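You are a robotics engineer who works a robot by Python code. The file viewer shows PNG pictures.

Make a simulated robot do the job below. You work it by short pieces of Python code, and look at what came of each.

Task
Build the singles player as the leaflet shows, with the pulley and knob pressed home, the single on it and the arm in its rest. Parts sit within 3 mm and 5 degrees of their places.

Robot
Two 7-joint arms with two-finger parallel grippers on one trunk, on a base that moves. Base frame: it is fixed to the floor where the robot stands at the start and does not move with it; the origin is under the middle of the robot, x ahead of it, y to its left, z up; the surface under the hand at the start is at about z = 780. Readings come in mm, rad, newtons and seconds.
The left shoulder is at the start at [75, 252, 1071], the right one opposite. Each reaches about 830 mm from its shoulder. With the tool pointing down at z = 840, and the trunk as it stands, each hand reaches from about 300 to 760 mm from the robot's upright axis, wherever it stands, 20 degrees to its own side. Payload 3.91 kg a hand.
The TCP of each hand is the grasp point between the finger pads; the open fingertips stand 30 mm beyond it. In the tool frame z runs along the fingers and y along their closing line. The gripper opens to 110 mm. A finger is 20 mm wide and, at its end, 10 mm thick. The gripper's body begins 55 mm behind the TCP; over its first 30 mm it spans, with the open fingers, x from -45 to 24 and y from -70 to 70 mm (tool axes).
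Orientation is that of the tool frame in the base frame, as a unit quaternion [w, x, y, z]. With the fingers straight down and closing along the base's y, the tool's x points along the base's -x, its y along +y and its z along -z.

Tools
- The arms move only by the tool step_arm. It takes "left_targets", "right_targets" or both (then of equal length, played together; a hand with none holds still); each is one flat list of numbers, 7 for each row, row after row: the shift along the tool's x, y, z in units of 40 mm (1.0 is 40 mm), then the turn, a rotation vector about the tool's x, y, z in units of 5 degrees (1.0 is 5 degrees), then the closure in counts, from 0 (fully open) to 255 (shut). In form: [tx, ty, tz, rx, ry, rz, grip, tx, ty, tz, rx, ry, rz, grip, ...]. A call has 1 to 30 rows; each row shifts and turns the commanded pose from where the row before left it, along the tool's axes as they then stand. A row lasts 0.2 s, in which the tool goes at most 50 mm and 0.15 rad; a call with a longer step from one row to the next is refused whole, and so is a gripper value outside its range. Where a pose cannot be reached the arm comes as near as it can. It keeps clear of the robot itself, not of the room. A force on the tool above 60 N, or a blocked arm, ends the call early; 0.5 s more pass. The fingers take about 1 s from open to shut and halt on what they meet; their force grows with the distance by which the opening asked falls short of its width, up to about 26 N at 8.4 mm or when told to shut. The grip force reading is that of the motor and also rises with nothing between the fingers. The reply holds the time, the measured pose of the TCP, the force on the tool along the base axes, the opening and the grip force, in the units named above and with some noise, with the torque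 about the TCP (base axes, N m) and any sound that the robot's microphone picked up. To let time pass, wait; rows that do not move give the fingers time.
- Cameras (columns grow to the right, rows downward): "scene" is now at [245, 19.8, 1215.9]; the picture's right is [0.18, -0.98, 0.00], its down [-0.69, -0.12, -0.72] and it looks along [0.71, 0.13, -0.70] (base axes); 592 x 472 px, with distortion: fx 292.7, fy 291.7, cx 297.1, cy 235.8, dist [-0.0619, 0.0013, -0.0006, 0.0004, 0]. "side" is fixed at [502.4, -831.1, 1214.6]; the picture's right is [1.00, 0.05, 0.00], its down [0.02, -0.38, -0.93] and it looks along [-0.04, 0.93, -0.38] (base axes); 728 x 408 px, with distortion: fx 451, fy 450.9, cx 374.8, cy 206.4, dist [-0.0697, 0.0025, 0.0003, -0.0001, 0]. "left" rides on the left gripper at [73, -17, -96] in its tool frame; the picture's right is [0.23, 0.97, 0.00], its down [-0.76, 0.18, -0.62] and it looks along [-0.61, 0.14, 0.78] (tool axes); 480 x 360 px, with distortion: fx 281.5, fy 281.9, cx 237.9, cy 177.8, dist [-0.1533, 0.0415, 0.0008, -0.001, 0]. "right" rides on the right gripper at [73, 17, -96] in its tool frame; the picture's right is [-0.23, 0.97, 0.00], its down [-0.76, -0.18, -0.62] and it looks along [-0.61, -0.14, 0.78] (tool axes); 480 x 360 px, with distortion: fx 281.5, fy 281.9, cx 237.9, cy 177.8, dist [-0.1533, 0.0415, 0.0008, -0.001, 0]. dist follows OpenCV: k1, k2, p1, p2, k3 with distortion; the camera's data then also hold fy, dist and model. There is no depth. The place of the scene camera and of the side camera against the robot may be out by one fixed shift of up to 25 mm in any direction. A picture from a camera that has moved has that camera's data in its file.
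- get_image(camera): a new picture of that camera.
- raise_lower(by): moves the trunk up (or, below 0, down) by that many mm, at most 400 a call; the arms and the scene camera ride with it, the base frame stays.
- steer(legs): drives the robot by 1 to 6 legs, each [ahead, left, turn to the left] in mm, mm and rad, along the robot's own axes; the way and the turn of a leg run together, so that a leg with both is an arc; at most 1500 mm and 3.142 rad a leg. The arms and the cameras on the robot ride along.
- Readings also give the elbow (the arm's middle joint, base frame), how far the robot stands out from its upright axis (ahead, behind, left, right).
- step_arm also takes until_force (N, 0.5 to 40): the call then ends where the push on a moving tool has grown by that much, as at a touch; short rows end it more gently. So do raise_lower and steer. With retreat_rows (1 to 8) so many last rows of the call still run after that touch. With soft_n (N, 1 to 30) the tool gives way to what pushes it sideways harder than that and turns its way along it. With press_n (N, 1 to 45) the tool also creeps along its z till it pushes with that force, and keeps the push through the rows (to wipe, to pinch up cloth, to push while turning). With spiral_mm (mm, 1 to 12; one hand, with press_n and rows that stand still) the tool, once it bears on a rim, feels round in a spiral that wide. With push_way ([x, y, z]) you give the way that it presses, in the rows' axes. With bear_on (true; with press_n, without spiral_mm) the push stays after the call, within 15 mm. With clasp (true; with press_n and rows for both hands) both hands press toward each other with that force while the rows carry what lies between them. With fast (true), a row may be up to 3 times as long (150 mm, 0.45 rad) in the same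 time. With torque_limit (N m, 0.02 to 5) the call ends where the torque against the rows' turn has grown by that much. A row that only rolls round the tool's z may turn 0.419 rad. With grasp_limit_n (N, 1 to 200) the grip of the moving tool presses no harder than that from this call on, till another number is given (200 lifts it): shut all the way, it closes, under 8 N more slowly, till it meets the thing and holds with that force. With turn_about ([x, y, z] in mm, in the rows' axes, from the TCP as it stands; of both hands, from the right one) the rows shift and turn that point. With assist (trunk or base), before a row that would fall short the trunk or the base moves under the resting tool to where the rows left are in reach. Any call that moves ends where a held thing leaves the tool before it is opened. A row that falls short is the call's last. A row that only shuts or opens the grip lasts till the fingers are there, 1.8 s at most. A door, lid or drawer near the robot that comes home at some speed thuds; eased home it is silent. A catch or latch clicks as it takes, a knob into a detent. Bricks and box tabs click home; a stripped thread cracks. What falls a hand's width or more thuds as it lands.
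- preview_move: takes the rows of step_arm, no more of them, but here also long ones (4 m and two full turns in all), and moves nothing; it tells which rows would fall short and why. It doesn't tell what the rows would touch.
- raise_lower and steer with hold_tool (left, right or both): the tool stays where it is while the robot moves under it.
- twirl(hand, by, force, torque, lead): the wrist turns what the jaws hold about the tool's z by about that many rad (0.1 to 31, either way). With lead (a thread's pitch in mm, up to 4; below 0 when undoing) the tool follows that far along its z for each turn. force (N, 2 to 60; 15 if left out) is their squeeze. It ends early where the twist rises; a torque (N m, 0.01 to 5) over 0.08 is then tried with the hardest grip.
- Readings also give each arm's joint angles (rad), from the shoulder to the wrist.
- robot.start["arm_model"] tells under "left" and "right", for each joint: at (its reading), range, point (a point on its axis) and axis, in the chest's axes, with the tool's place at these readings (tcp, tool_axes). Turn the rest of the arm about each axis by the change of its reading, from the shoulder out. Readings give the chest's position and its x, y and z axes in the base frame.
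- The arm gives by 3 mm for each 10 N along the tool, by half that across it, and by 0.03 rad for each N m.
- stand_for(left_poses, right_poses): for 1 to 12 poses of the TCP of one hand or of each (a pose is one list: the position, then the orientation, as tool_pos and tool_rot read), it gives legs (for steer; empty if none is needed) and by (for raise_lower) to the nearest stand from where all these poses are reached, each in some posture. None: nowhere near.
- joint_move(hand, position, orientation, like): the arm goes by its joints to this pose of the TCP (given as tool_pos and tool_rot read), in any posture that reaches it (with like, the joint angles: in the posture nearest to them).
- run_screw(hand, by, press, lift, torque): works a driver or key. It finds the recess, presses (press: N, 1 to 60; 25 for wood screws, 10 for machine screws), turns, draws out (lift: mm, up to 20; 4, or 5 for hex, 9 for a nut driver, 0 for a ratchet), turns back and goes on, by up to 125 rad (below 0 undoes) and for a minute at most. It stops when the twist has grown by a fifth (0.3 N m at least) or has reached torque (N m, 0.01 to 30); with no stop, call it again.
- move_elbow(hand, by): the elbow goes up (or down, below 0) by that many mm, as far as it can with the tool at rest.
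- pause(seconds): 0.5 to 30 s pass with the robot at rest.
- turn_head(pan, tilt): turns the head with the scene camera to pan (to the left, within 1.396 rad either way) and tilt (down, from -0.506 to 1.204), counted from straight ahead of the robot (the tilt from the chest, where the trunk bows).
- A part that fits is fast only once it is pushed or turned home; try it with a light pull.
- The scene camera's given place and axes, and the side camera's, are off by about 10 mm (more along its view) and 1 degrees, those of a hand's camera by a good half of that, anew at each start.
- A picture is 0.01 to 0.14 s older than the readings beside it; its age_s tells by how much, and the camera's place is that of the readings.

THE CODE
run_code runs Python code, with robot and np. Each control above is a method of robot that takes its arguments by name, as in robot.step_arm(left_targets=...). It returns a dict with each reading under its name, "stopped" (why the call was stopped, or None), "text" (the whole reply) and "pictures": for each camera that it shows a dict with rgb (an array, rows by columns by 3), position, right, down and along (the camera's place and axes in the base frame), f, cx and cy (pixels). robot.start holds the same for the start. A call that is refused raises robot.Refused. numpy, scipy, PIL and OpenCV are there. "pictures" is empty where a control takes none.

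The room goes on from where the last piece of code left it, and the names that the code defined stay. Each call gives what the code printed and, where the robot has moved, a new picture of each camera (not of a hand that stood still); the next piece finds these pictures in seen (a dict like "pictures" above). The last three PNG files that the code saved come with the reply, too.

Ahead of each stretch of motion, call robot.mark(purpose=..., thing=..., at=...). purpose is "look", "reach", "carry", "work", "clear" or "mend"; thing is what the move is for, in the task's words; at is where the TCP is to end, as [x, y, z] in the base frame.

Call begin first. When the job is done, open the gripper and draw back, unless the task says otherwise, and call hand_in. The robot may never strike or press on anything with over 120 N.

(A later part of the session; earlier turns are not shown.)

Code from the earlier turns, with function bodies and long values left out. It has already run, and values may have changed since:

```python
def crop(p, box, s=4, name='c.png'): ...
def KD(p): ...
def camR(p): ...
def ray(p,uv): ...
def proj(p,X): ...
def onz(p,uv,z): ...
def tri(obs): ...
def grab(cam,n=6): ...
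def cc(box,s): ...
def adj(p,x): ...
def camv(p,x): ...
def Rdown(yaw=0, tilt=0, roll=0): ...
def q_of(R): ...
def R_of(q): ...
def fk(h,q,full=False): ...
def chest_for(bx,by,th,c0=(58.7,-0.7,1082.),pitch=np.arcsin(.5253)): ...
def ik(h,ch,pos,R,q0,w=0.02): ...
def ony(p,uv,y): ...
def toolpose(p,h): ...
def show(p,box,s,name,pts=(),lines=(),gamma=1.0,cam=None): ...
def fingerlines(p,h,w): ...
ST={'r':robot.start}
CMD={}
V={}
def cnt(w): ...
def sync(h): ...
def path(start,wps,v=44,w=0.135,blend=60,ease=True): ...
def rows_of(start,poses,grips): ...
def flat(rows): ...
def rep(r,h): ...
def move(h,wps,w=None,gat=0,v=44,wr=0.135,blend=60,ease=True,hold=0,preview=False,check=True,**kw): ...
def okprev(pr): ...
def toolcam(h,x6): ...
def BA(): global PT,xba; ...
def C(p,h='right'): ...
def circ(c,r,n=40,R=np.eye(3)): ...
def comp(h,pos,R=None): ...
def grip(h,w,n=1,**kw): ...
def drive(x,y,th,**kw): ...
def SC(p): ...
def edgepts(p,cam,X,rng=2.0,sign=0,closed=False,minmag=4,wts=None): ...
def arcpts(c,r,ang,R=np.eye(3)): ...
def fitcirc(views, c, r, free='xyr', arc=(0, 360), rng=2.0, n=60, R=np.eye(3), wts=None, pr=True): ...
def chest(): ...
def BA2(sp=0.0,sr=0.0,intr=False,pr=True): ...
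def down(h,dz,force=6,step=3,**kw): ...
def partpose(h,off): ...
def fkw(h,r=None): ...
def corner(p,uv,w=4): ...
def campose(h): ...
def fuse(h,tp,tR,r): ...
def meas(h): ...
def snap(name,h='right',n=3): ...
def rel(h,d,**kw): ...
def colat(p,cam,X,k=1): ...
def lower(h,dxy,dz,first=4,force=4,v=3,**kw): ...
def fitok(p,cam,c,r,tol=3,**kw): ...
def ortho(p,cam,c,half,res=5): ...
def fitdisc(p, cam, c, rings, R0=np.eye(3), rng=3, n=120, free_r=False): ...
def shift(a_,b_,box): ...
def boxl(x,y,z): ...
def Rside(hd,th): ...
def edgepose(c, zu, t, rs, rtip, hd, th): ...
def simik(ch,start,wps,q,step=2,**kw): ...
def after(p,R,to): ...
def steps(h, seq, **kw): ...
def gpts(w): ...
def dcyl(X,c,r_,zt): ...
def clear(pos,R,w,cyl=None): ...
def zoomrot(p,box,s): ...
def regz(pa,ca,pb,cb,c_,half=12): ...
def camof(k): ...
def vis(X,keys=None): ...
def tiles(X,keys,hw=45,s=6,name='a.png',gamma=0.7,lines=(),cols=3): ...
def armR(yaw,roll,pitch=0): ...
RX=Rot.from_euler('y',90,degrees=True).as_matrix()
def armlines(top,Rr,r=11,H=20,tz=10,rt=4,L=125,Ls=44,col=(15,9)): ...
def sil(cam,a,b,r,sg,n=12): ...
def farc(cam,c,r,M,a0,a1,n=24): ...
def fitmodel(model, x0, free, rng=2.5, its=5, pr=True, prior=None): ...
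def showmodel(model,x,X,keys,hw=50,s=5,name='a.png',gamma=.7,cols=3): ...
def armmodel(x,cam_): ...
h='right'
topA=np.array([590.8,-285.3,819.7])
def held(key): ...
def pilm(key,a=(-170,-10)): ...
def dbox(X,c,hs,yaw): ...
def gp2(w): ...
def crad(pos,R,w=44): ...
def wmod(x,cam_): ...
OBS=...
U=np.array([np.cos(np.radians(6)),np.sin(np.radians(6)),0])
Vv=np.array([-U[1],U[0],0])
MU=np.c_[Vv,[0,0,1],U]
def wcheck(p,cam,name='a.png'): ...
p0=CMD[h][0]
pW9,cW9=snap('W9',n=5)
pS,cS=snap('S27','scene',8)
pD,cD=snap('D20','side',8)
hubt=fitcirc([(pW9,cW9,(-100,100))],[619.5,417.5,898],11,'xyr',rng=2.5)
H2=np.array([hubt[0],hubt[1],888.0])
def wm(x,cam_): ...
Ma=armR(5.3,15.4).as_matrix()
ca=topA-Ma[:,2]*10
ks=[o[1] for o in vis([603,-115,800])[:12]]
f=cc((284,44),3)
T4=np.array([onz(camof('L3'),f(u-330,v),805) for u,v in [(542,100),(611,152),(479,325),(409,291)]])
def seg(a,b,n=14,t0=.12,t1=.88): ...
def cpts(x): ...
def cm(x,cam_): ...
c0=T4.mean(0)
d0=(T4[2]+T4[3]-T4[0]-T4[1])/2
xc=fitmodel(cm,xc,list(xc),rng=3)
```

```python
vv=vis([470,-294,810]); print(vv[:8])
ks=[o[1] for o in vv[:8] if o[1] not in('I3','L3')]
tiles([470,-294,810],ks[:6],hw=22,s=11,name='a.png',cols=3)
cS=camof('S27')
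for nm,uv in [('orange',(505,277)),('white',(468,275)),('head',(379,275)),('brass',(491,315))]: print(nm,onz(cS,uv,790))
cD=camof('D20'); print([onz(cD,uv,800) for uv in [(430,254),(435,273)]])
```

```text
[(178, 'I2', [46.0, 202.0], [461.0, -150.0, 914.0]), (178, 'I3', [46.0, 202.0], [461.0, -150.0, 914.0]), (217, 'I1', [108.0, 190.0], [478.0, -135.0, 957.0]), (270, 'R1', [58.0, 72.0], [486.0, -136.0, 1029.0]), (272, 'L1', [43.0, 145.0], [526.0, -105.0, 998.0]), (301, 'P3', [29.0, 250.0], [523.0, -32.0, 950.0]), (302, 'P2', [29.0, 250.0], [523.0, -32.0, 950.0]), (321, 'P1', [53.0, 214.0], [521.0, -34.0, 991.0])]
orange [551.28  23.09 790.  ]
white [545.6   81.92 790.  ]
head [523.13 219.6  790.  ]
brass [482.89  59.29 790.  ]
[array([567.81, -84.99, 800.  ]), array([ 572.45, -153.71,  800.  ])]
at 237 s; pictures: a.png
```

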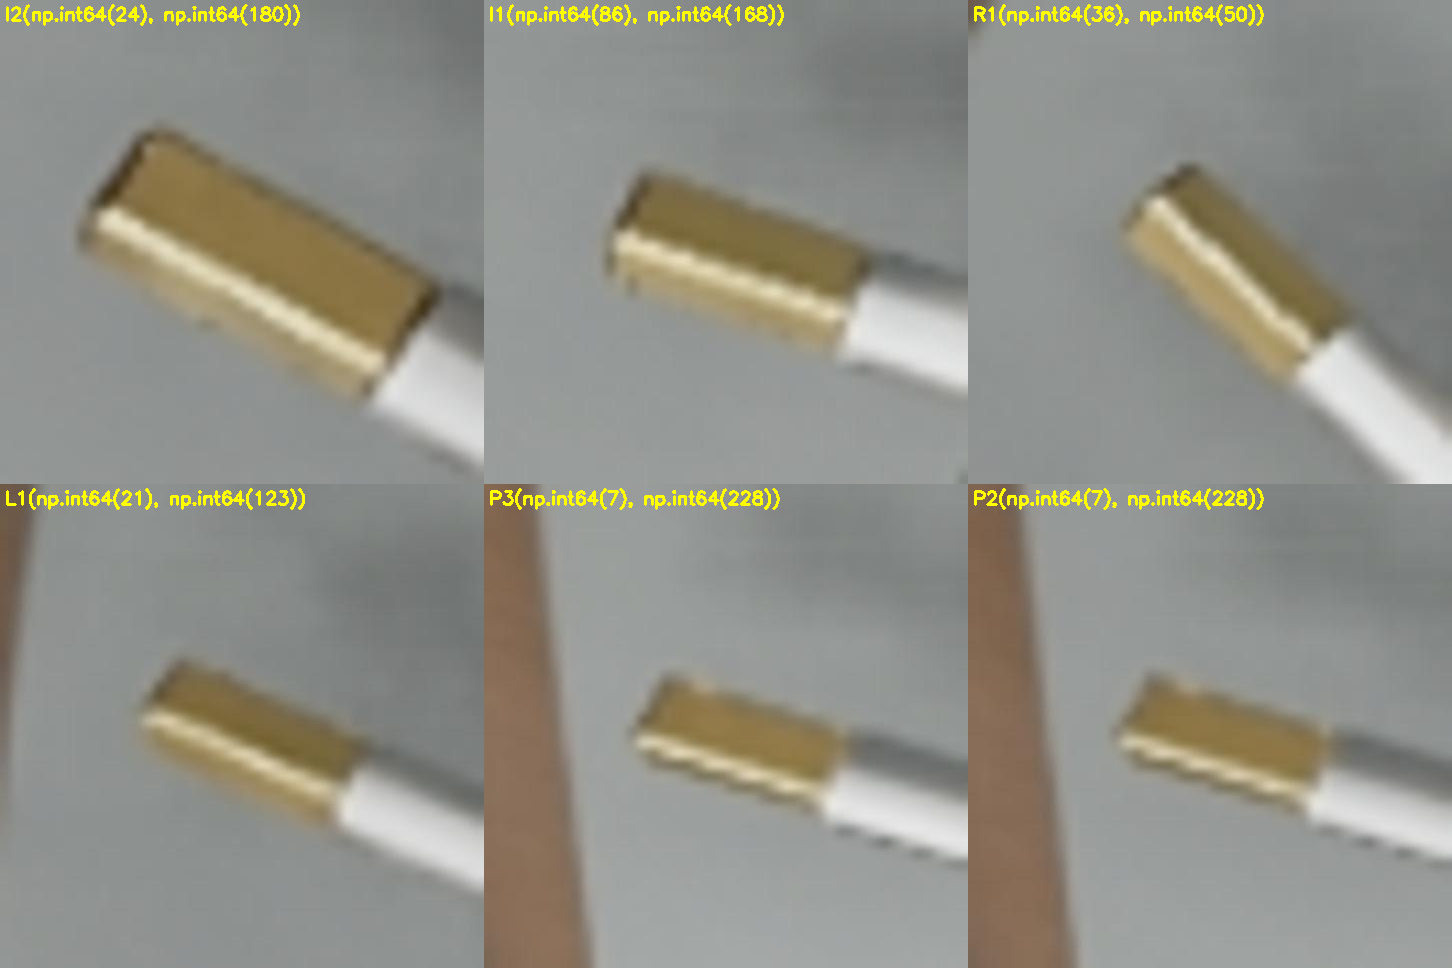

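```python
ob=[('I2',(24,180),(116,180),(408,343)),('I1',(86,168),(627-484,226),(860-484,302)),('R1',(36,50),(1156-968,194),(1325-968,352)),('L1',(21,123),(158,695-484),(348,785-484))]
tipA=tri([(camof(k),cc(b,11)(*a_)) for k,b,a_,c_ in ob]); rootA=tri([(camof(k),cc(b,11)(*c_)) for k,b,a_,c_ in ob]); print(tipA,rootA,np.linalg.norm(tipA[0]-ca),np.linalg.norm(rootA[0]-ca))
CC=np.array([609.8,-120.9,797.0]); cy=-79.3; uc=np.array([np.cos(np.radians(cy)),np.sin(np.radians(cy)),0])
OBS.update({'or':((551,23),19,880),'wh':((546,82),21,860),'c1':((568,-85),15,802),'c2':((572,-154),16,802)})
q0=np.array(ST['r']['right_joint angles']); ch=chest()
for tl in (20,):
    Rc=Rdown(cy,tl); Gc=CC-uc*(5+25*np.sin(np.radians(tl)))+[0,0,27]
    Rq=Rdown(6,tl); off=Rc.inv().apply(CC+uc*20-Gc); Pq=H2-U*135-Rq.apply(off); print(Gc,off,Pq,clear(Gc,Rc,32,OBS))
    wps=[([620,200,968],Rdown(-22,14)),(Gc+[0,45,125],Rdown(cy+8,tl)),(Gc+[0,0,60],Rc),(Gc+[0,0,28],Rc)]
    q1=simik(ch,CMD[h],wps,q0,step=3)
    wps2=[(Gc+[0,0,120],Rdown(cy+5,tl)),([545,150,965],Rdown(-30,tl)),(Pq+[-8,0,50],Rq),(Pq,Rq),(Pq+U*26,Rq)]
    q2=simik(ch,(Gc,Rc),wps2,q1,step=2)
    move(h,wps,w=32,preview=True); move(h,wps+[(Gc,Rc)]+wps2,w=32,preview=True)
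    for pp,RR in path(CMD[h],wps)[4::2]: print(pp.round(),clear(pp,RR,40,{k:OBS[k] for k in('or','wh','head','c1','c2')}))
```

```text
(array([ 463.62, -293.55,  811.47]), [array([0.6, 0.9]), array([ 0.4, -0.3]), array([-1.1, -0.8]), array([ 0.4, -0. ])]) (array([ 479.03, -291.65,  812.01]), [array([0.4, 0.9]), array([0.3, 0.2]), array([-1.2, -0.9]), array([ 0.9, -0.3])]) 127.41259934059049 111.89941142658641
[ 607.28 -107.59  824.  ] [-22.29  -0.    36.85] [451.71 400.99 915.  ] {'rod': 303.1, 'lampbase': 145.0, 'ball': 327.6, 'head': 150.1, 'or': 18.1, 'hub': 341.1, 'tube': 341.4, 'wh': 65.4, 'c1': 12.4, 'c2': 10.0, 'leaf': None, 'zmin': 792.4}
[618.16 392.99 968.  ] [ 2.2   0.22 -1.43  1.41  1.41 -1.72  1.46] 0.0 0.29 [ 526.47   93.19 1102.  ]
[619.3  273.95 968.  ] [ 2.31  0.55 -1.57  1.74  1.51 -1.67  1.71] 0.0 0.33 [ 522.83  -18.32 1127.37]
[617.56 150.13 964.36] [ 2.43  0.86 -1.71  1.95  1.54 -1.68  1.9 ] 0.0 0.33 [ 485.92 -118.1  1138.3 ]
[611.84  31.52 955.81] [ 2.62  1.12 -1.96  2.03  1.52 -1.7   2.09] 0.0 0.31 [ 430.69 -191.14 1142.23]
[607.39 -75.3  927.73] [ 2.64  1.35 -2.05  2.    1.4  -1.76  2.19] 0.0 0.25 [ 379.95 -239.74 1108.21]
[ 607.28 -107.59  852.  ] [ 2.47  1.41 -2.08  1.96  1.28 -1.61  2.24] 0.0 0.4 [ 370.2  -247.91 1084.93]
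[ 607.28 -107.59  852.  ] [ 2.47  1.41 -2.08  1.96  1.28 -1.61  2.24] 0.0 0.4 [ 370.2  -247.91 1084.93] END
[ 607.28 -107.59  841.36] [ 2.44  1.4  -2.09  1.96  1.27 -1.58  2.24] 0.0 0.43 [ 371.1  -247.45 1082.92]
[ 605.65 -100.83  918.47] [ 2.62  1.42 -2.04  1.99  1.36 -1.76  2.14] 0.0 0.25 [ 364.83 -250.27 1096.83]
[589.59 -34.42 949.96] [ 2.65  1.32 -1.98  2.12  1.44 -1.78  2.12] 0.0 0.23 [ 387.28 -233.54 1116.69]
[569.26  49.68 956.82] [ 2.64  1.13 -1.95  2.22  1.51 -1.71  2.15] 0.0 0.29 [ 426.3  -194.87 1144.28]
[547.81 133.53 963.07] [ 2.62  0.91 -1.89  2.25  1.56 -1.64  2.15] 0.0 0.26 [ 464.98 -137.37 1169.86]
[518.68 215.22 965.  ] [ 2.58  0.68 -1.82  2.23  1.59 -1.59  2.17] 0.0 0.28 [ 493.73  -65.16 1188.42]
[486.2  295.71 965.  ] [ 2.56  0.44 -1.76  2.16  1.6  -1.55  2.14] 0.0 0.36 [ 506.66   14.15 1197.94]
[454.3  375.83 962.32] [ 2.53  0.21 -1.72  2.02  1.59 -1.5   2.04] 0.0 0.44 [ 503.31   90.86 1197.42]
[463.19 402.2  915.08] [ 2.42  0.14 -1.77  1.95  1.46 -1.46  2.  ] 0.0 0.54 [ 510.22  116.01 1162.65]
[477.57 403.71 915.  ] [ 2.4   0.15 -1.77  1.91  1.45 -1.46  1.96] 0.0 0.54 [ 512.68  111.87 1157.51] END
16 rows; every row is in reach
32 rows; every row is in reach
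[620. 231. 968.] {'or': 179.5, 'wh': 138.4, 'head': 61.2, 'c1': 306.8, 'c2': 367.1, 'leaf': 181.6, 'zmin': 936.2}
[618. 150. 964.] {'or': 108.4, 'wh': 87.6, 'head': 62.5, 'c1': 234.7, 'c2': 290.8, 'leaf': None, 'zmin': 932.6}
[614.  71. 959.] {'or': 56.0, 'wh': 75.5, 'head': 105.3, 'c1': 172.7, 'c2': 220.9, 'leaf': None, 'zmin': 926.7}
[610.  -8. 953.] {'or': 55.7, 'wh': 108.2, 'head': 141.0, 'c1': 129.2, 'c2': 161.2, 'leaf': None, 'zmin': 921.0}
[607. -75. 928.] {'or': 92.0, 'wh': 120.9, 'head': 161.5, 'c1': 94.1, 'c2': 107.4, 'leaf': None, 'zmin': 896.1}
[ 607. -108.  866.] {'or': 39.8, 'wh': 84.8, 'head': 163.9, 'c1': 36.1, 'c2': 39.3, 'leaf': None, 'zmin': 834.6}
at 237 s; pictures: scene, side
```

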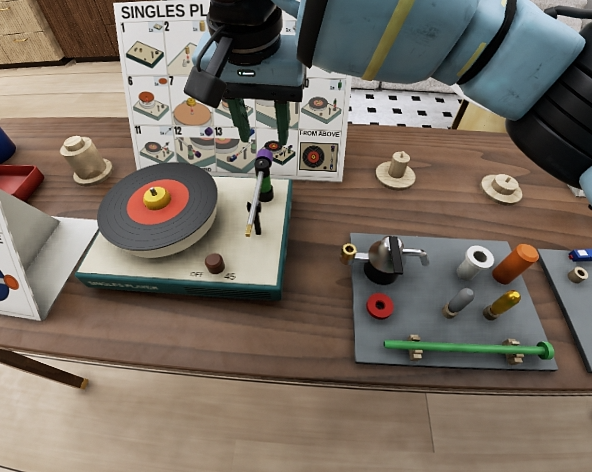

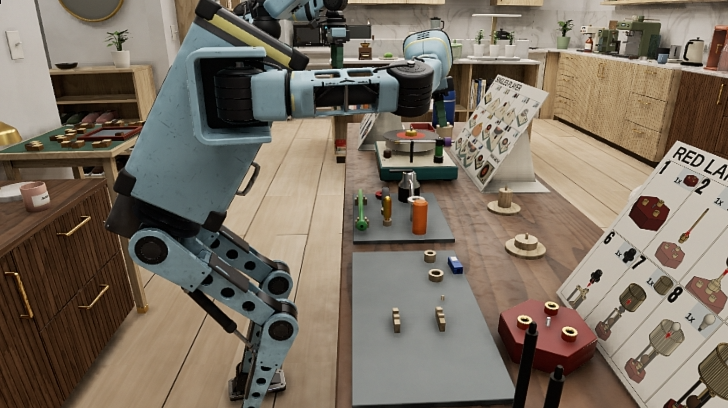

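```python
print('orange',tri([(camof('S27'),(524,251)),(camof('D20'),(420,200))]))
Gc=CC-uc*(2+25*np.sin(np.radians(20)))+[0,0,27]
wps=[([620,200,968],Rdown(-22,14)),(Gc+[0,45,125],Rdown(cy+8,20)),(Gc+[0,0,60],Rc),(Gc+[0,0,27],Rc)]
robot.mark(purpose='reach',thing='cartridge',at=Gc.round(1).tolist())
r=move(h,wps,w=33)
pC1,cC1=snap('C1',n=4)
def boxl(x):
    P,M,c=cpts(x); return [[P(-1,-1,1),P(1,-1,1),P(1,1,1),P(-1,1,1),P(-1,-1,1)],[P(-1,-1,1),P(-1,-1,-1),P(-1,1,-1),P(-1,1,1)],[P(-1,1,-1),P(1,1,-1),P(1,1,1)]]
xc.update(x=CC[0],y=CC[1],z=797,yaw=cy,L=40,W=16,H=14)
show(pC1,(170,40,330,220),6,'a.png',lines=boxl(xc),gamma=.8,cam=cC1)
```

```text
orange (array([550.8 ,  35.87, 859.99]), [array([-0. , -0.2]), array([-0.1,  0.1])])
t=240.3 pos [ 609.55 -111.19  851.01] rd [ 0.45  0.19 -0.21] cmd-err [ 1.71 -0.66  0.01] rot-err [0.03 0.14 0.11] F [0.6, 0.2, 0.2] T [0.0, -0.03, 0.01] w 33.2 gf 0.0 
   q [1.972, 1.426, -1.532, 1.946, 1.23, -1.684, 2.199] elbow [366.8, -249.6, 1058.9] stopped: None ["right joints allow a turn about the tool's z of: [0.698, -5.236]"]
at 240 s; pictures: scene, right, side, a.png
```

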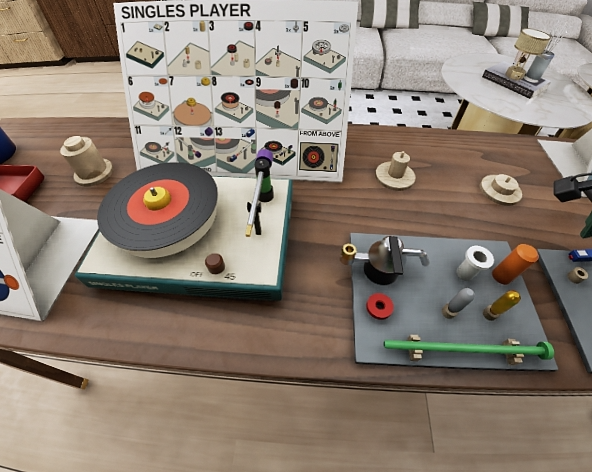

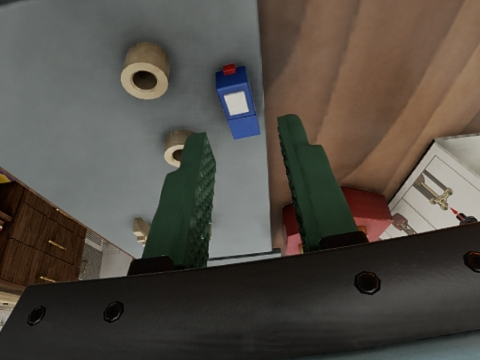

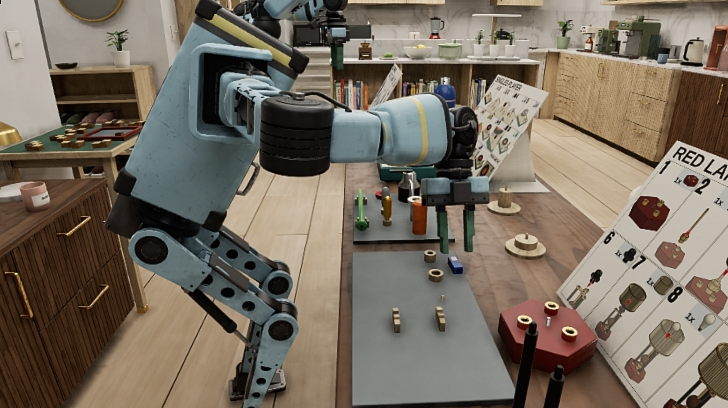

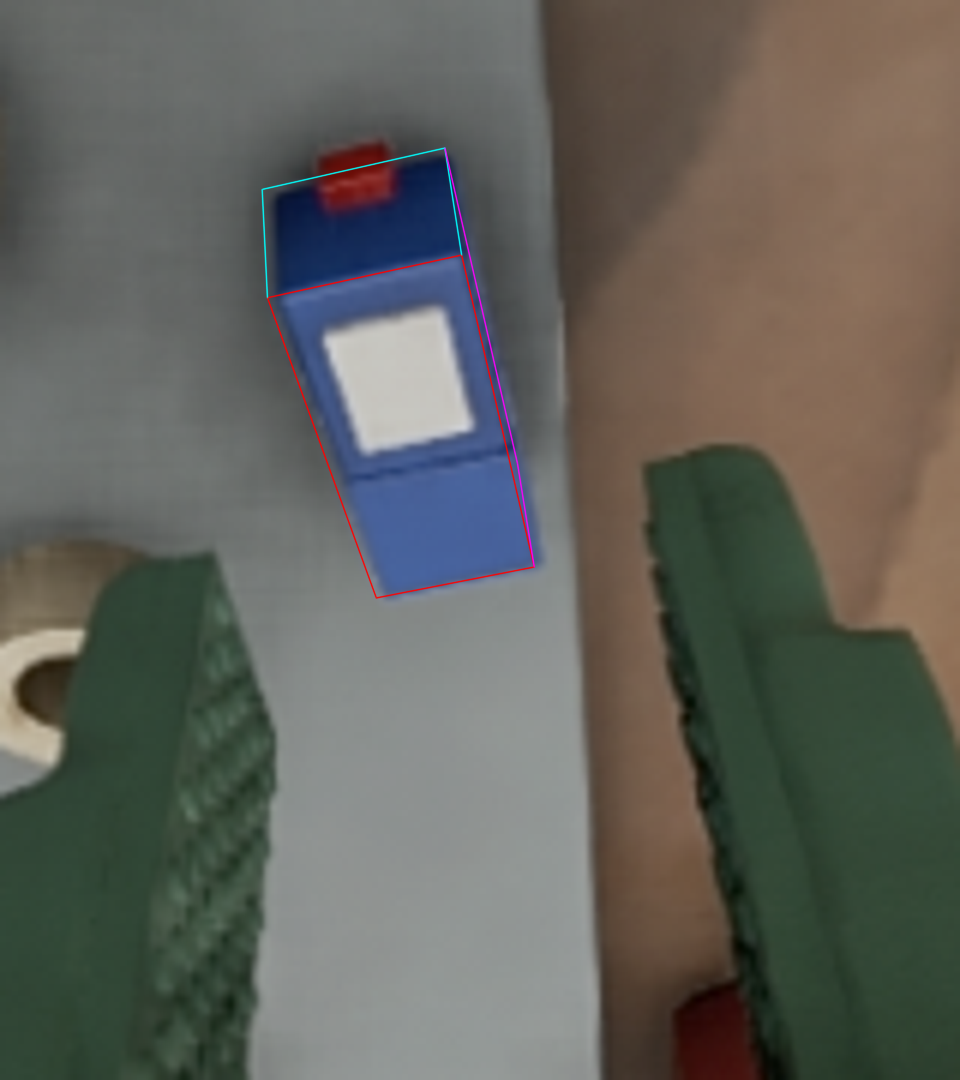

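```python
def cm1(key):
    def m(x,cam_):
        P,M,c=cpts(x); k=key
        return [(k,seg(P(-1,-1,1),P(1,-1,1))),(k,seg(P(0,1,1),P(1,1,1))),(k,seg(P(1,-1,1),P(1,1,1))),(k,seg(P(-1,-1,1),P(-1,1,1))),(k,seg(P(-1,-1,-1),P(-1,-1,1))),(k,seg(P(-1,1,-1),P(-1,.45,-1),6)),(k,seg(P(-1,-1,-1),P(-1,-.5,-1),6))]
    return m
x1=fitmodel(cm1('C1'),xc,['x','y','yaw'],rng=3)
CC[:2]=x1['x'],x1['y']; Gc=CC-uc*(2+25*np.sin(np.radians(20)))+[0,0,27]
r=move(h,[comp(h,Gc+[0.5,0,0.3],Rc)],v=10,until_force=6)
pC2,cC2=snap('C2',n=4)
x2=fitmodel(cm1('C2'),x1,['x','y','yaw'],rng=3)
tp,tR=meas(h); print('centre in tool',tR.inv().apply(np.array([x2['x'],x2['y'],x2['z']])-tp))
show(pC2,(170,60,330,220),6,'a.png',lines=boxl(x2),gamma=.8,cam=cC2)
```

```text
{'x': 610.84, 'y': -120.87, 'z': 797.0, 'yaw': -78.74, 'L': 40.0, 'W': 16.0, 'H': 14.0} n 82 med 0.31
t=241.8 pos [ 608.92 -110.86  824.58] rd [-0.12  0.66  0.42] cmd-err [ 1.24 -1.01  0.29] rot-err [0.1  0.36 0.26] F [-0.3, -0.4, 0.3] T [-0.02, 0.0, 0.01] w 33.2 gf 0.0 
   q [1.918, 1.415, -1.555, 1.932, 1.197, -1.62, 2.22] elbow [369.9, -249.7, 1054.8] stopped: None ["right joints allow a turn about the tool's z of: [0.698, -5.236]"]
{'x': 610.32, 'y': -121.77, 'z': 797.0, 'yaw': -78.29, 'L': 40.0, 'W': 16.0, 'H': 14.0} n 80 med 0.27
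centre in tool [-0.94 -0.58 29.67]
at 242 s; pictures: scene, right, side, a.png
```

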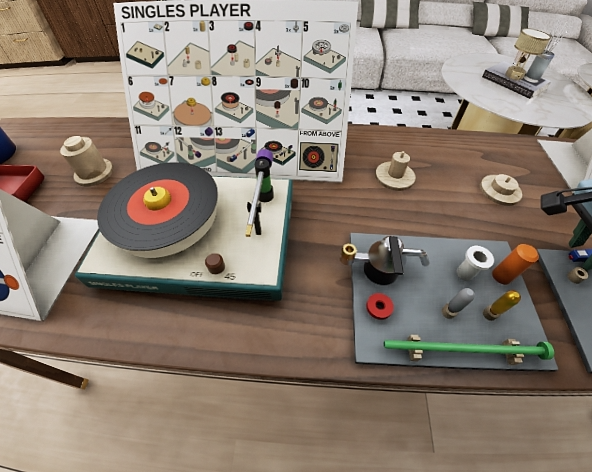

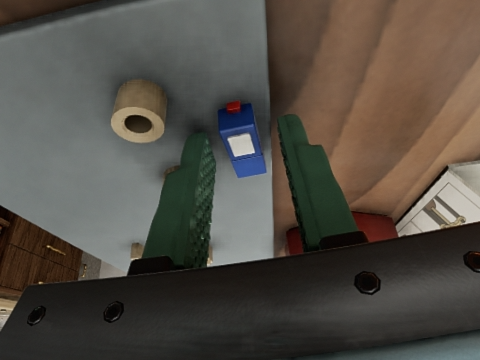

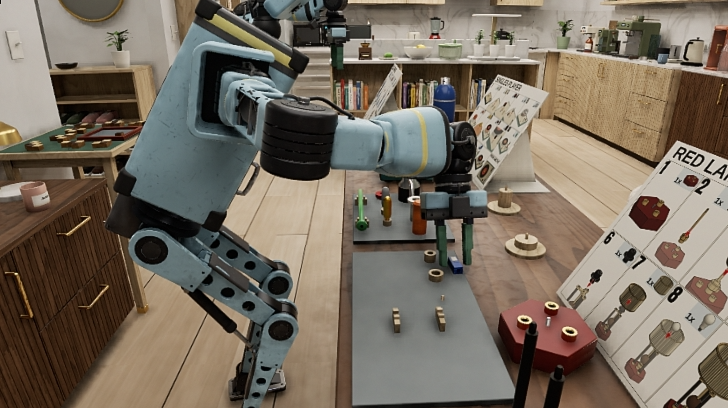

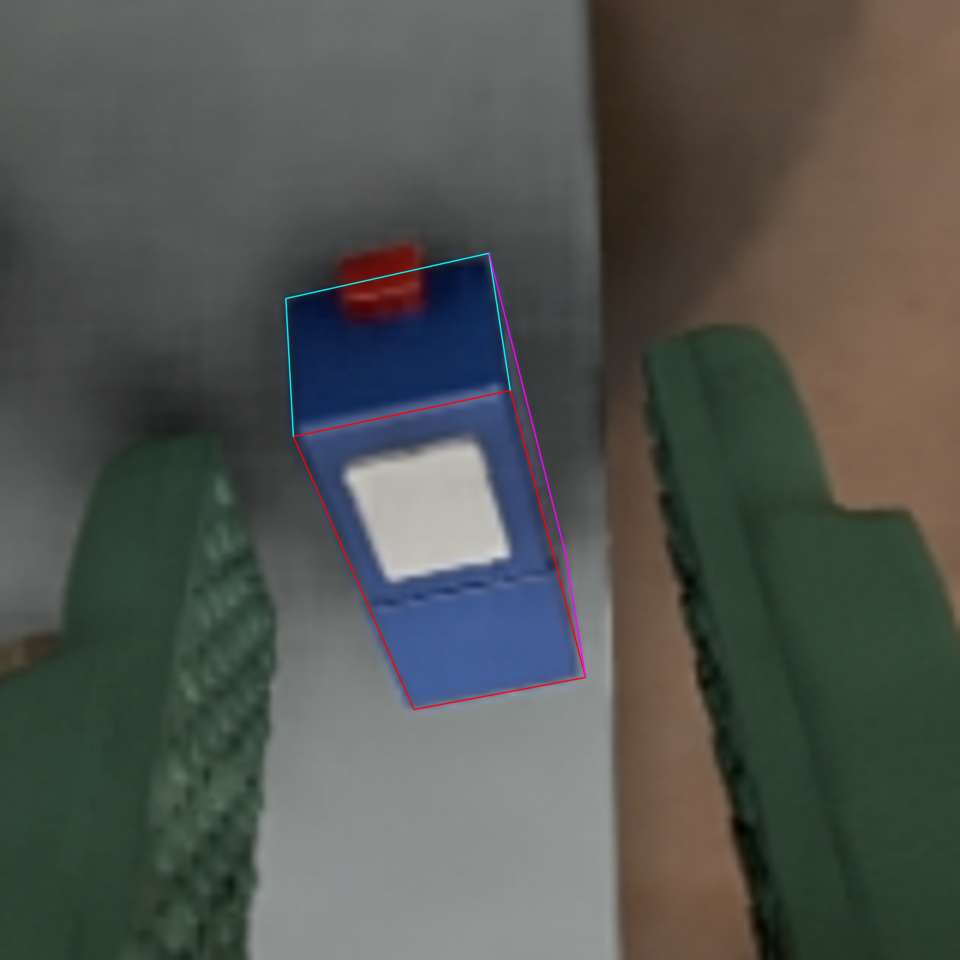

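```python
r=steps(h,[([0,0,-1],0),([0,0,-1],0)],grasp_limit_n=18)
pC3,cC3=snap('C3',n=5)
x3=fitmodel(cm1('C3'),x2,['x','y','yaw'],rng=3)
x3b=fitmodel(cm1('C3'),x3,['x','y','yaw','W','L','H'],rng=1.5)
tp,tR=meas(h); print('centre in tool',tR.inv().apply(np.array([x3['x'],x3['y'],x3['z']])-tp))
show(pC3,(170,60,330,220),6,'a.png',lines=boxl(x3),gamma=.8,cam=cC3)
```

```text
t=243.2 pos [ 609.16 -110.66  823.52] rd [-0.36 -0.34  0.68] cmd-err [ 1.48 -0.81  0.23] rot-err [0.05 0.33 0.05] F [0.1, -0.1, -0.2] T [0.0, -0.02, -0.01] w 15.5 gf 17.0 
   q [1.915, 1.414, -1.553, 1.93, 1.197, -1.618, 2.224] elbow [369.9, -249.7, 1054.8] stopped: None ["right joints allow a turn about the tool's z of: [0.698, -5.236]"]
{'x': 610.19, 'y': -122.2, 'z': 797.0, 'yaw': -82.32, 'L': 40.0, 'W': 16.0, 'H': 14.0} n 71 med 0.3
{'x': 610.36, 'y': -122.43, 'z': 797.0, 'yaw': -80.25, 'L': 41.38, 'W': 14.76, 'H': 13.0} n 79 med 0.18
centre in tool [-1.8  -1.03 28.87]
at 243 s; pictures: scene, right, side, a.png
```

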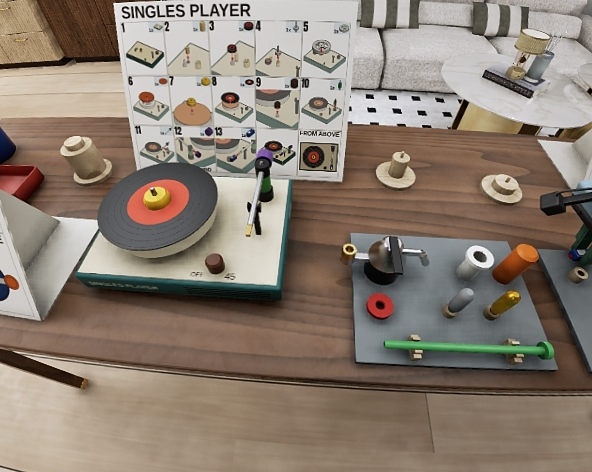

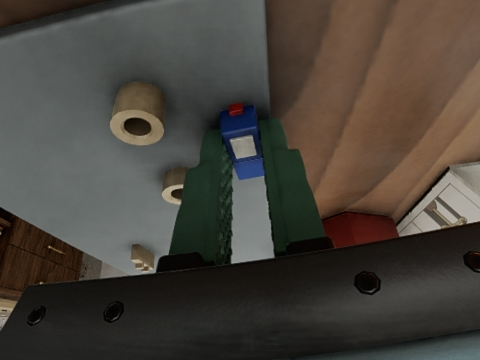

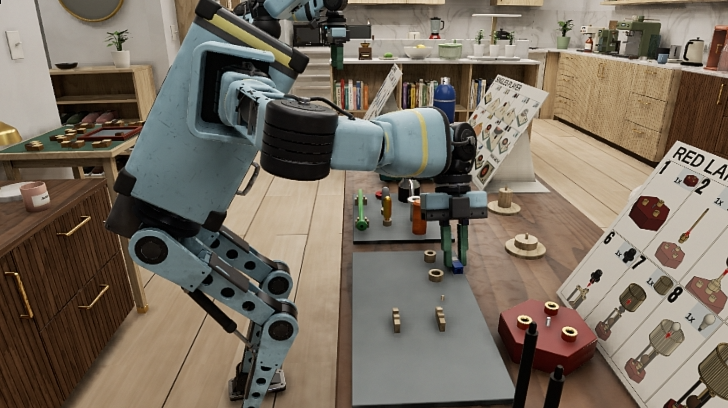

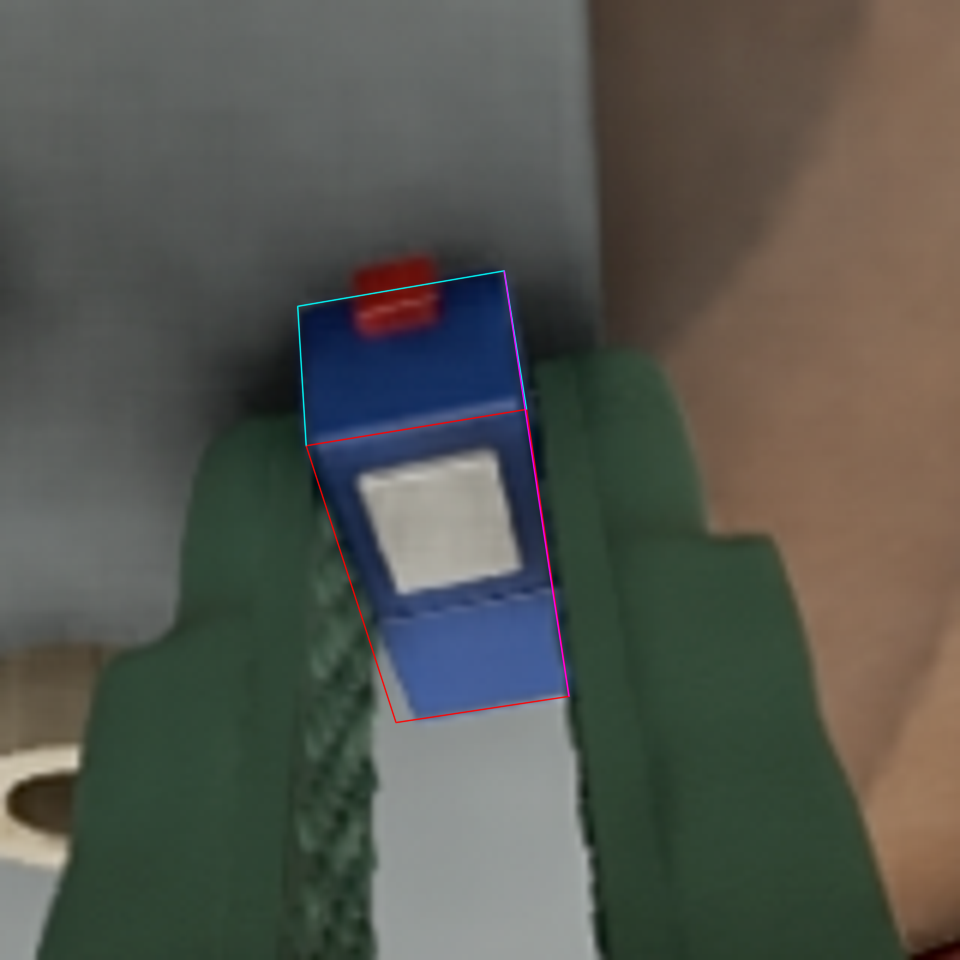

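```python
def cm2(key):
    def m(x,cam_):
        P,M,c=cpts(x); k=key
        return [(k,seg(P(.25,-1,1),P(1,-1,1))),(k,seg(P(1,-1,1),P(1,.7,1))),(k,seg(P(-1,-1,-1),P(-1,-1,.6))),(k,seg(P(-1,1,-1),P(-1,1,.2))),(k,seg(P(-1,1,-1),P(-1,.45,-1),6)),(k,seg(P(-1,-1,-1),P(-1,-.5,-1),6))]
    return m
x3=dict(x2,x=610.9,y=-122.2,yaw=-79.3); x3=fitmodel(cm2('C3'),x3,['x','y'],rng=2)
x3c=fitmodel(cm2('C3'),x3,['x','y','z','yaw'],rng=1.5)
tp,tR=pC3['tool']; Mc=armR(x3['yaw'],0).as_matrix(); mouth=np.array([x3['x'],x3['y'],x3['z']])+Mc[:,0]*20
dv=cC3['position']-mouth; mouth=mouth+dv/np.linalg.norm(dv)*0.9
CM=tR.inv().apply(mouth-tp); CRt=tR.inv()*armR(x3['yaw'],0); print(CM,CRt.as_matrix())
Rq=armR(6,0)*CRt.inv(); TIP=np.array([619.4,418.4,887.2])-U*127.5
Pq=TIP-U*17-Rq.apply(CM)
robot.mark(purpose='carry',thing='cartridge',at=(TIP+U*16-Rq.apply(CM)).round(1).tolist())
p0=CMD[h][0]
wps2=[(p0+[0,0,120],Rdown(cy+5,20)),([545,150,965],Rdown(-30,20)),(Pq+[-14,-1.5,42],Rq),(Pq+[-12,-1.2,1],Rq),(Pq+[0,0,1],Rq)]
O2={'or':((551,36),19,865),'head':((523,220),45,875),'plug':((502,406),10,892),'single':((544,559.5),90,874),'knob':((472.7,453),13,852)}
for pp,RR in path(CMD[h],wps2,v=40,blend=[60,60,30,8]): print(pp.round(),clear(pp,RR,16,O2))
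r=move(h,wps2,v=40,blend=[60,60,30,8])
pC4,cC4=snap('C4',n=6); pS,cS=snap('S28','scene',8); pD,cD=snap('D21','side',8)
crop(pC4,(190,90,310,260),7,'a.png')
crop(pS,(200,170,300,290),8,'b.png')
crop(pD,(365,110,455,170),12,'c.png')
```

```text
{'x': 611.07, 'y': -122.14, 'z': 797.0, 'yaw': -79.3, 'L': 40.0, 'W': 16.0, 'H': 14.0} n 64 med 0.2
{'x': 611.05, 'y': -121.9, 'z': 797.19, 'yaw': -79.81, 'L': 40.0, 'W': 16.0, 'H': 14.0} n 65 med 0.11
[-20.15  -0.07  35.  ] [[-0.94 -0.   -0.34]
 [ 0.    1.   -0.  ]
 [ 0.34 -0.   -0.94]]
[ 608. -110.  839.] {'or': 36.0, 'head': 173.8, 'plug': 387.9, 'single': 452.8, 'knob': 442.2, 'leaf': None, 'zmin': 807.6}
[ 608. -110.  871.] {'or': 60.6, 'head': 184.4, 'plug': 392.1, 'single': 457.1, 'knob': 448.7, 'leaf': None, 'zmin': 839.5}
[ 607. -106.  911.] {'or': 96.4, 'head': 195.0, 'plug': 396.5, 'single': 461.7, 'knob': 456.0, 'leaf': None, 'zmin': 879.0}
[601. -83. 939.] {'or': 119.0, 'head': 189.0, 'plug': 381.0, 'single': 447.7, 'knob': 441.8, 'leaf': None, 'zmin': 907.5}
[592. -47. 949.] {'or': 91.1, 'head': 164.7, 'plug': 347.0, 'single': 416.2, 'knob': 407.2, 'leaf': None, 'zmin': 916.9}
[583.  -8. 952.] {'or': 66.3, 'head': 143.5, 'plug': 311.1, 'single': 382.7, 'knob': 371.3, 'leaf': None, 'zmin': 920.2}
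[574.  30. 955.] {'or': 58.4, 'head': 132.5, 'plug': 278.2, 'single': 352.1, 'knob': 338.3, 'leaf': None, 'zmin': 923.4}
[565.  69. 958.] {'or': 61.6, 'head': 116.0, 'plug': 249.0, 'single': 324.7, 'knob': 308.6, 'leaf': None, 'zmin': 926.6}
[555. 108. 961.] {'or': 75.1, 'head': 83.3, 'plug': 224.0, 'single': 300.6, 'knob': 282.3, 'leaf': None, 'zmin': 929.7}
[543. 146. 963.] {'or': 98.2, 'head': 60.5, 'plug': 203.8, 'single': 280.2, 'knob': 259.6, 'leaf': None, 'zmin': 931.6}
[529. 183. 963.] {'or': 127.4, 'head': 56.8, 'plug': 183.8, 'single': 254.6, 'knob': 239.2, 'leaf': 433.4, 'zmin': 931.8}
[513. 219. 962.] {'or': 160.2, 'head': 55.6, 'plug': 156.7, 'single': 227.3, 'knob': 217.0, 'leaf': 291.6, 'zmin': 930.6}
[497. 256. 961.] {'or': 195.7, 'head': 54.2, 'plug': 128.7, 'single': 204.2, 'knob': 186.3, 'leaf': 278.8, 'zmin': 929.2}
[480. 292. 959.] {'or': 232.8, 'head': 58.6, 'plug': 95.2, 'single': 175.6, 'knob': 151.3, 'leaf': 264.2, 'zmin': 927.8}
[463. 328. 958.] {'or': 271.1, 'head': 78.7, 'plug': 67.7, 'single': 145.6, 'knob': 120.1, 'leaf': 276.2, 'zmin': 926.3}
[447. 364. 957.] {'or': 308.4, 'head': 109.5, 'plug': 51.6, 'single': 118.3, 'knob': 95.8, 'leaf': 288.4, 'zmin': 924.9}
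[432. 397. 944.] {'or': 333.3, 'head': 137.6, 'plug': 49.2, 'single': 92.7, 'knob': 73.3, 'leaf': 293.6, 'zmin': 912.5}
[433. 399. 918.] {'or': 324.9, 'head': 133.1, 'plug': 40.0, 'single': 80.8, 'knob': 49.4, 'leaf': 280.3, 'zmin': 886.3}
[445. 400. 914.] {'or': 321.1, 'head': 129.6, 'plug': 28.5, 'single': 73.0, 'knob': 42.7, 'leaf': 268.2, 'zmin': 882.6}
t=247.5 pos [445.5  397.55 913.71] rd [-1.4   0.35 -0.71] cmd-err [ 0.55 -2.7  -0.51] rot-err [ 0.03  0.31 -0.17] F [-0.5, 0.3, -0.3] T [-0.02, -0.01, 0.01] w 15.5 gf 16.6 
   q [2.29, 0.148, -1.641, 1.995, 1.396, -1.62, 2.04] elbow [520.0, 117.4, 1120.2] stopped: None ["right joints allow a turn about the tool's z of: [1.047, -5.061]"]
at 247 s; pictures: scene, right, side, a.png, b.png, c.png
```

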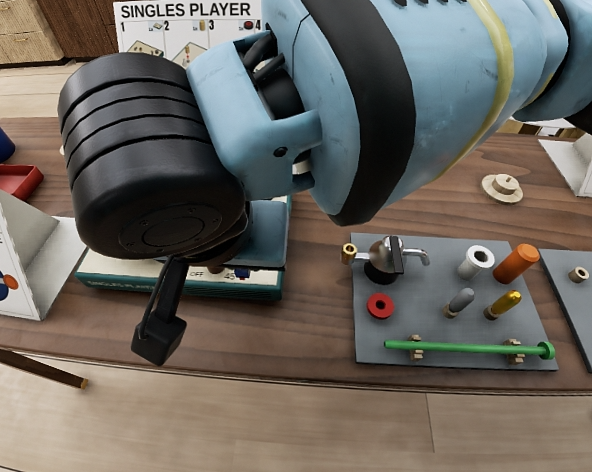

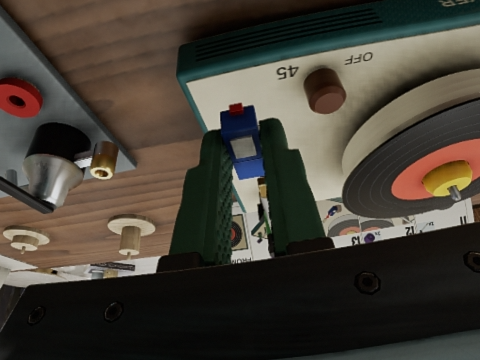

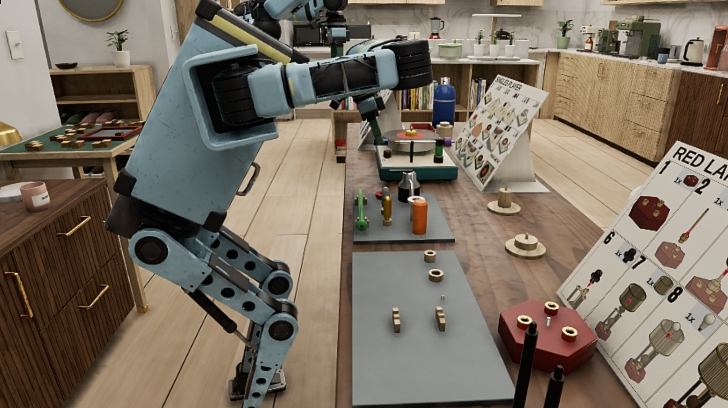

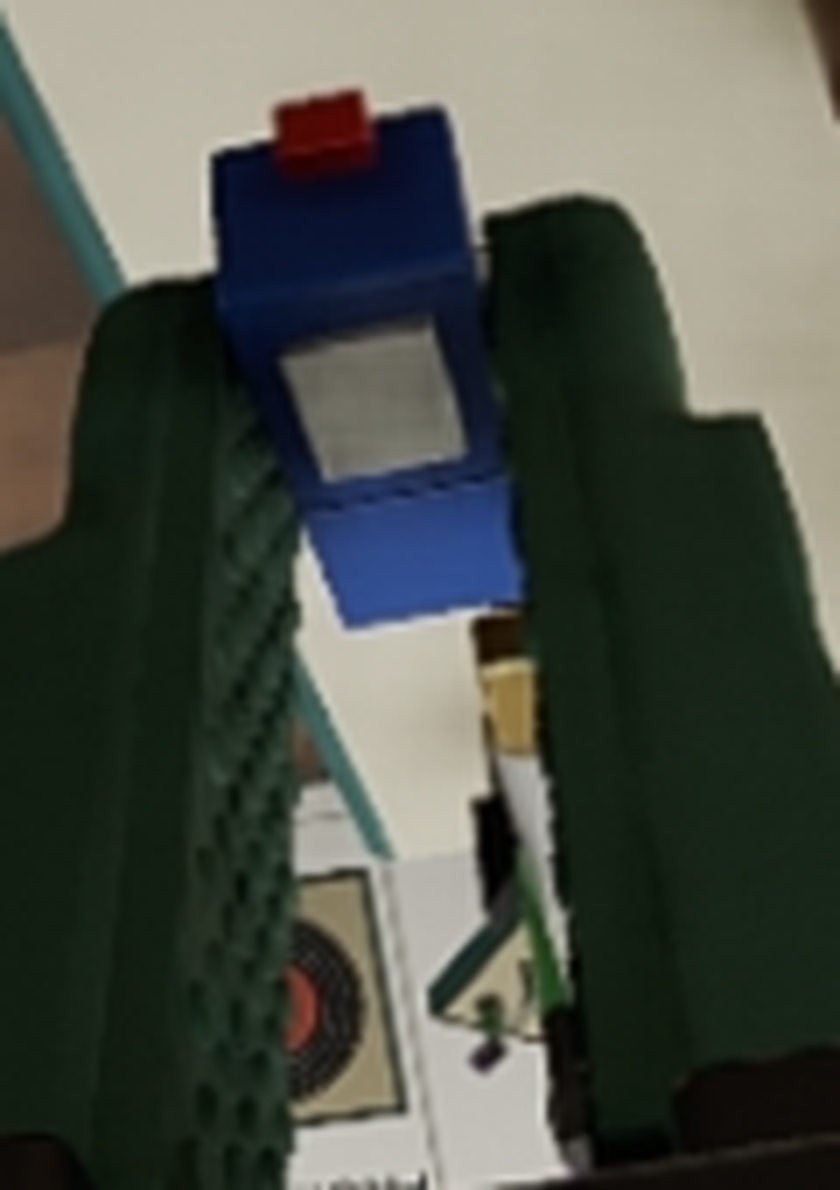

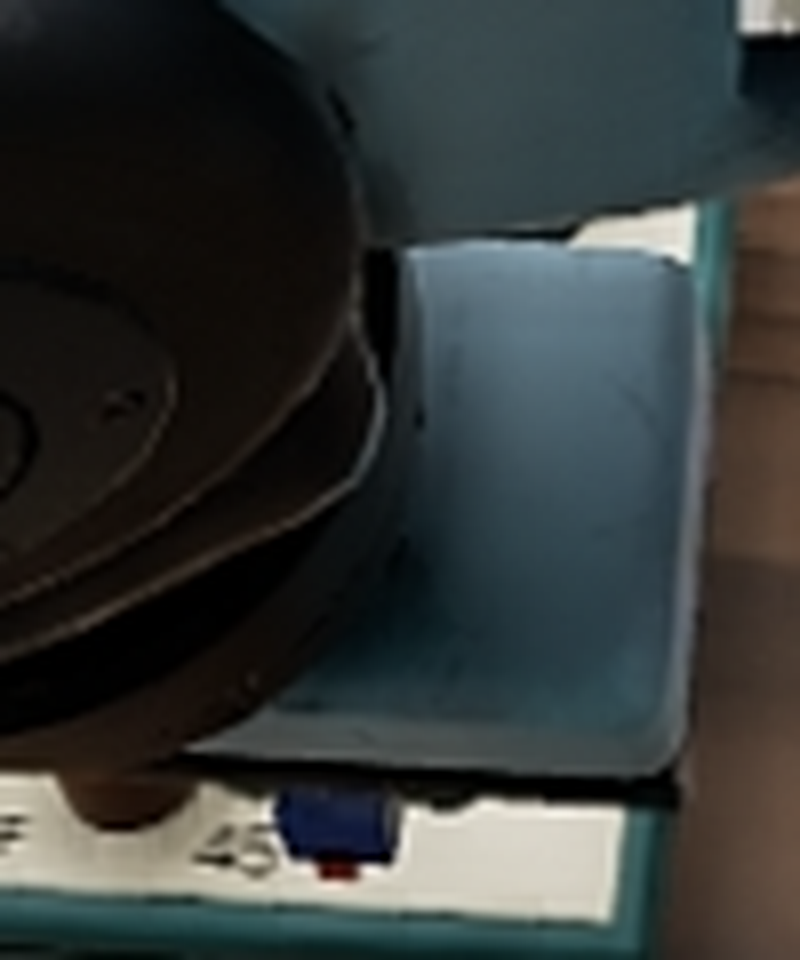

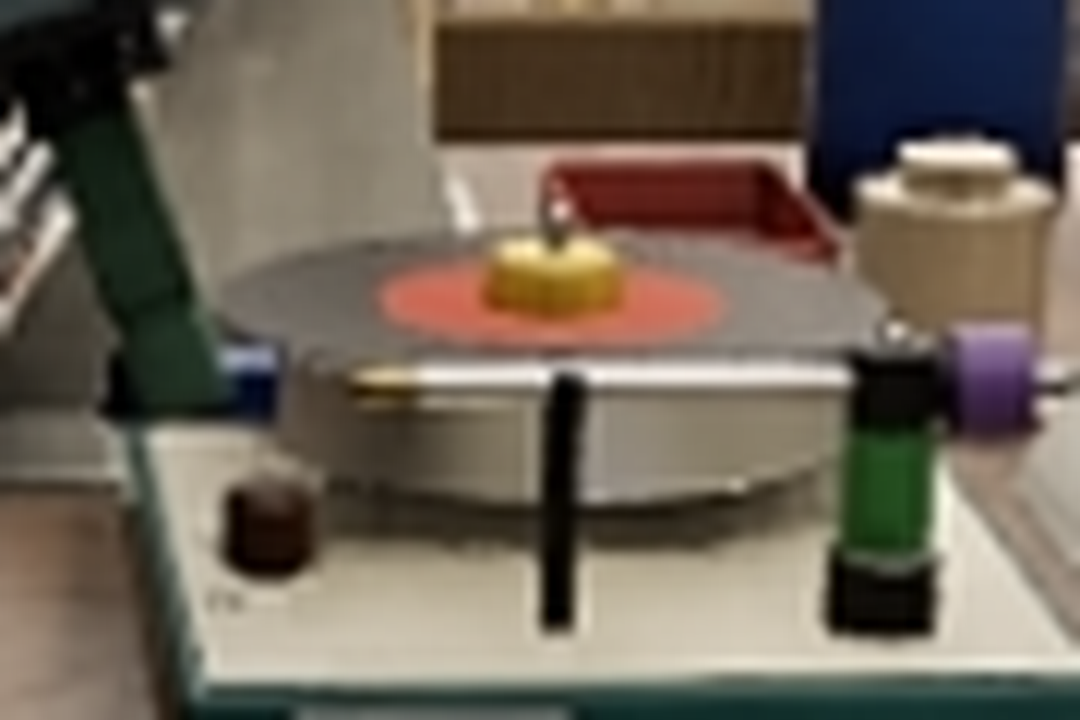

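```python
def cartx(p):
    tp,tR=p['tool']; m=tp+tR.apply(CM); Rr=tR*CRt; e=Rr.as_euler('ZYX',degrees=True); c=m-Rr.as_matrix()[:,0]*20
    return dict(x=c[0],y=c[1],z=c[2],yaw=e[0],pitch=e[1],roll=e[2],L=40,W=16,H=14),m
def plugl(t,a=3.2):
    Z=np.array([0,0,1.]); P=lambda l,j,k:t+U*l+Vv*j*a+Z*k*a
    return [[P(0,-1,-1),P(0,1,-1),P(0,1,1),P(0,-1,1),P(0,-1,-1)],[P(0,-1,1),P(16,-1,1),P(16,1,1),P(0,1,1)]]
def ccheck(p,cam,t,name='a.png'):
    x,m=cartx(p); print('mouth - tip (lat,up,along)',MU.T@(m-t),'ypr',np.round([x['yaw'],x['pitch'],x['roll']],2))
    show(p,(225,150,285,225),14,name,lines=boxl(x)[:1]+plugl(t)+[sil(cam,t+U*16,t+U*116,4,1),sil(cam,t+U*16,t+U*116,4,-1)],gamma=.7,cam=cam)
ccheck(pC4,cC4,TIP)
xq,m=cartx(pC4)
show(pD,(370,130,410,155),26,'b.png',lines=boxl(xq)+plugl(TIP),gamma=.8,cam=cD)
show(pC4,(205,95,285,190),10,'c.png',lines=boxl(xq),gamma=.7,cam=cC4)
```

```text
mouth - tip (lat,up,along) [ -2.81   0.32 -16.88] ypr [5.83 0.31 0.06]
at 247 s; pictures: a.png, b.png, c.png
```

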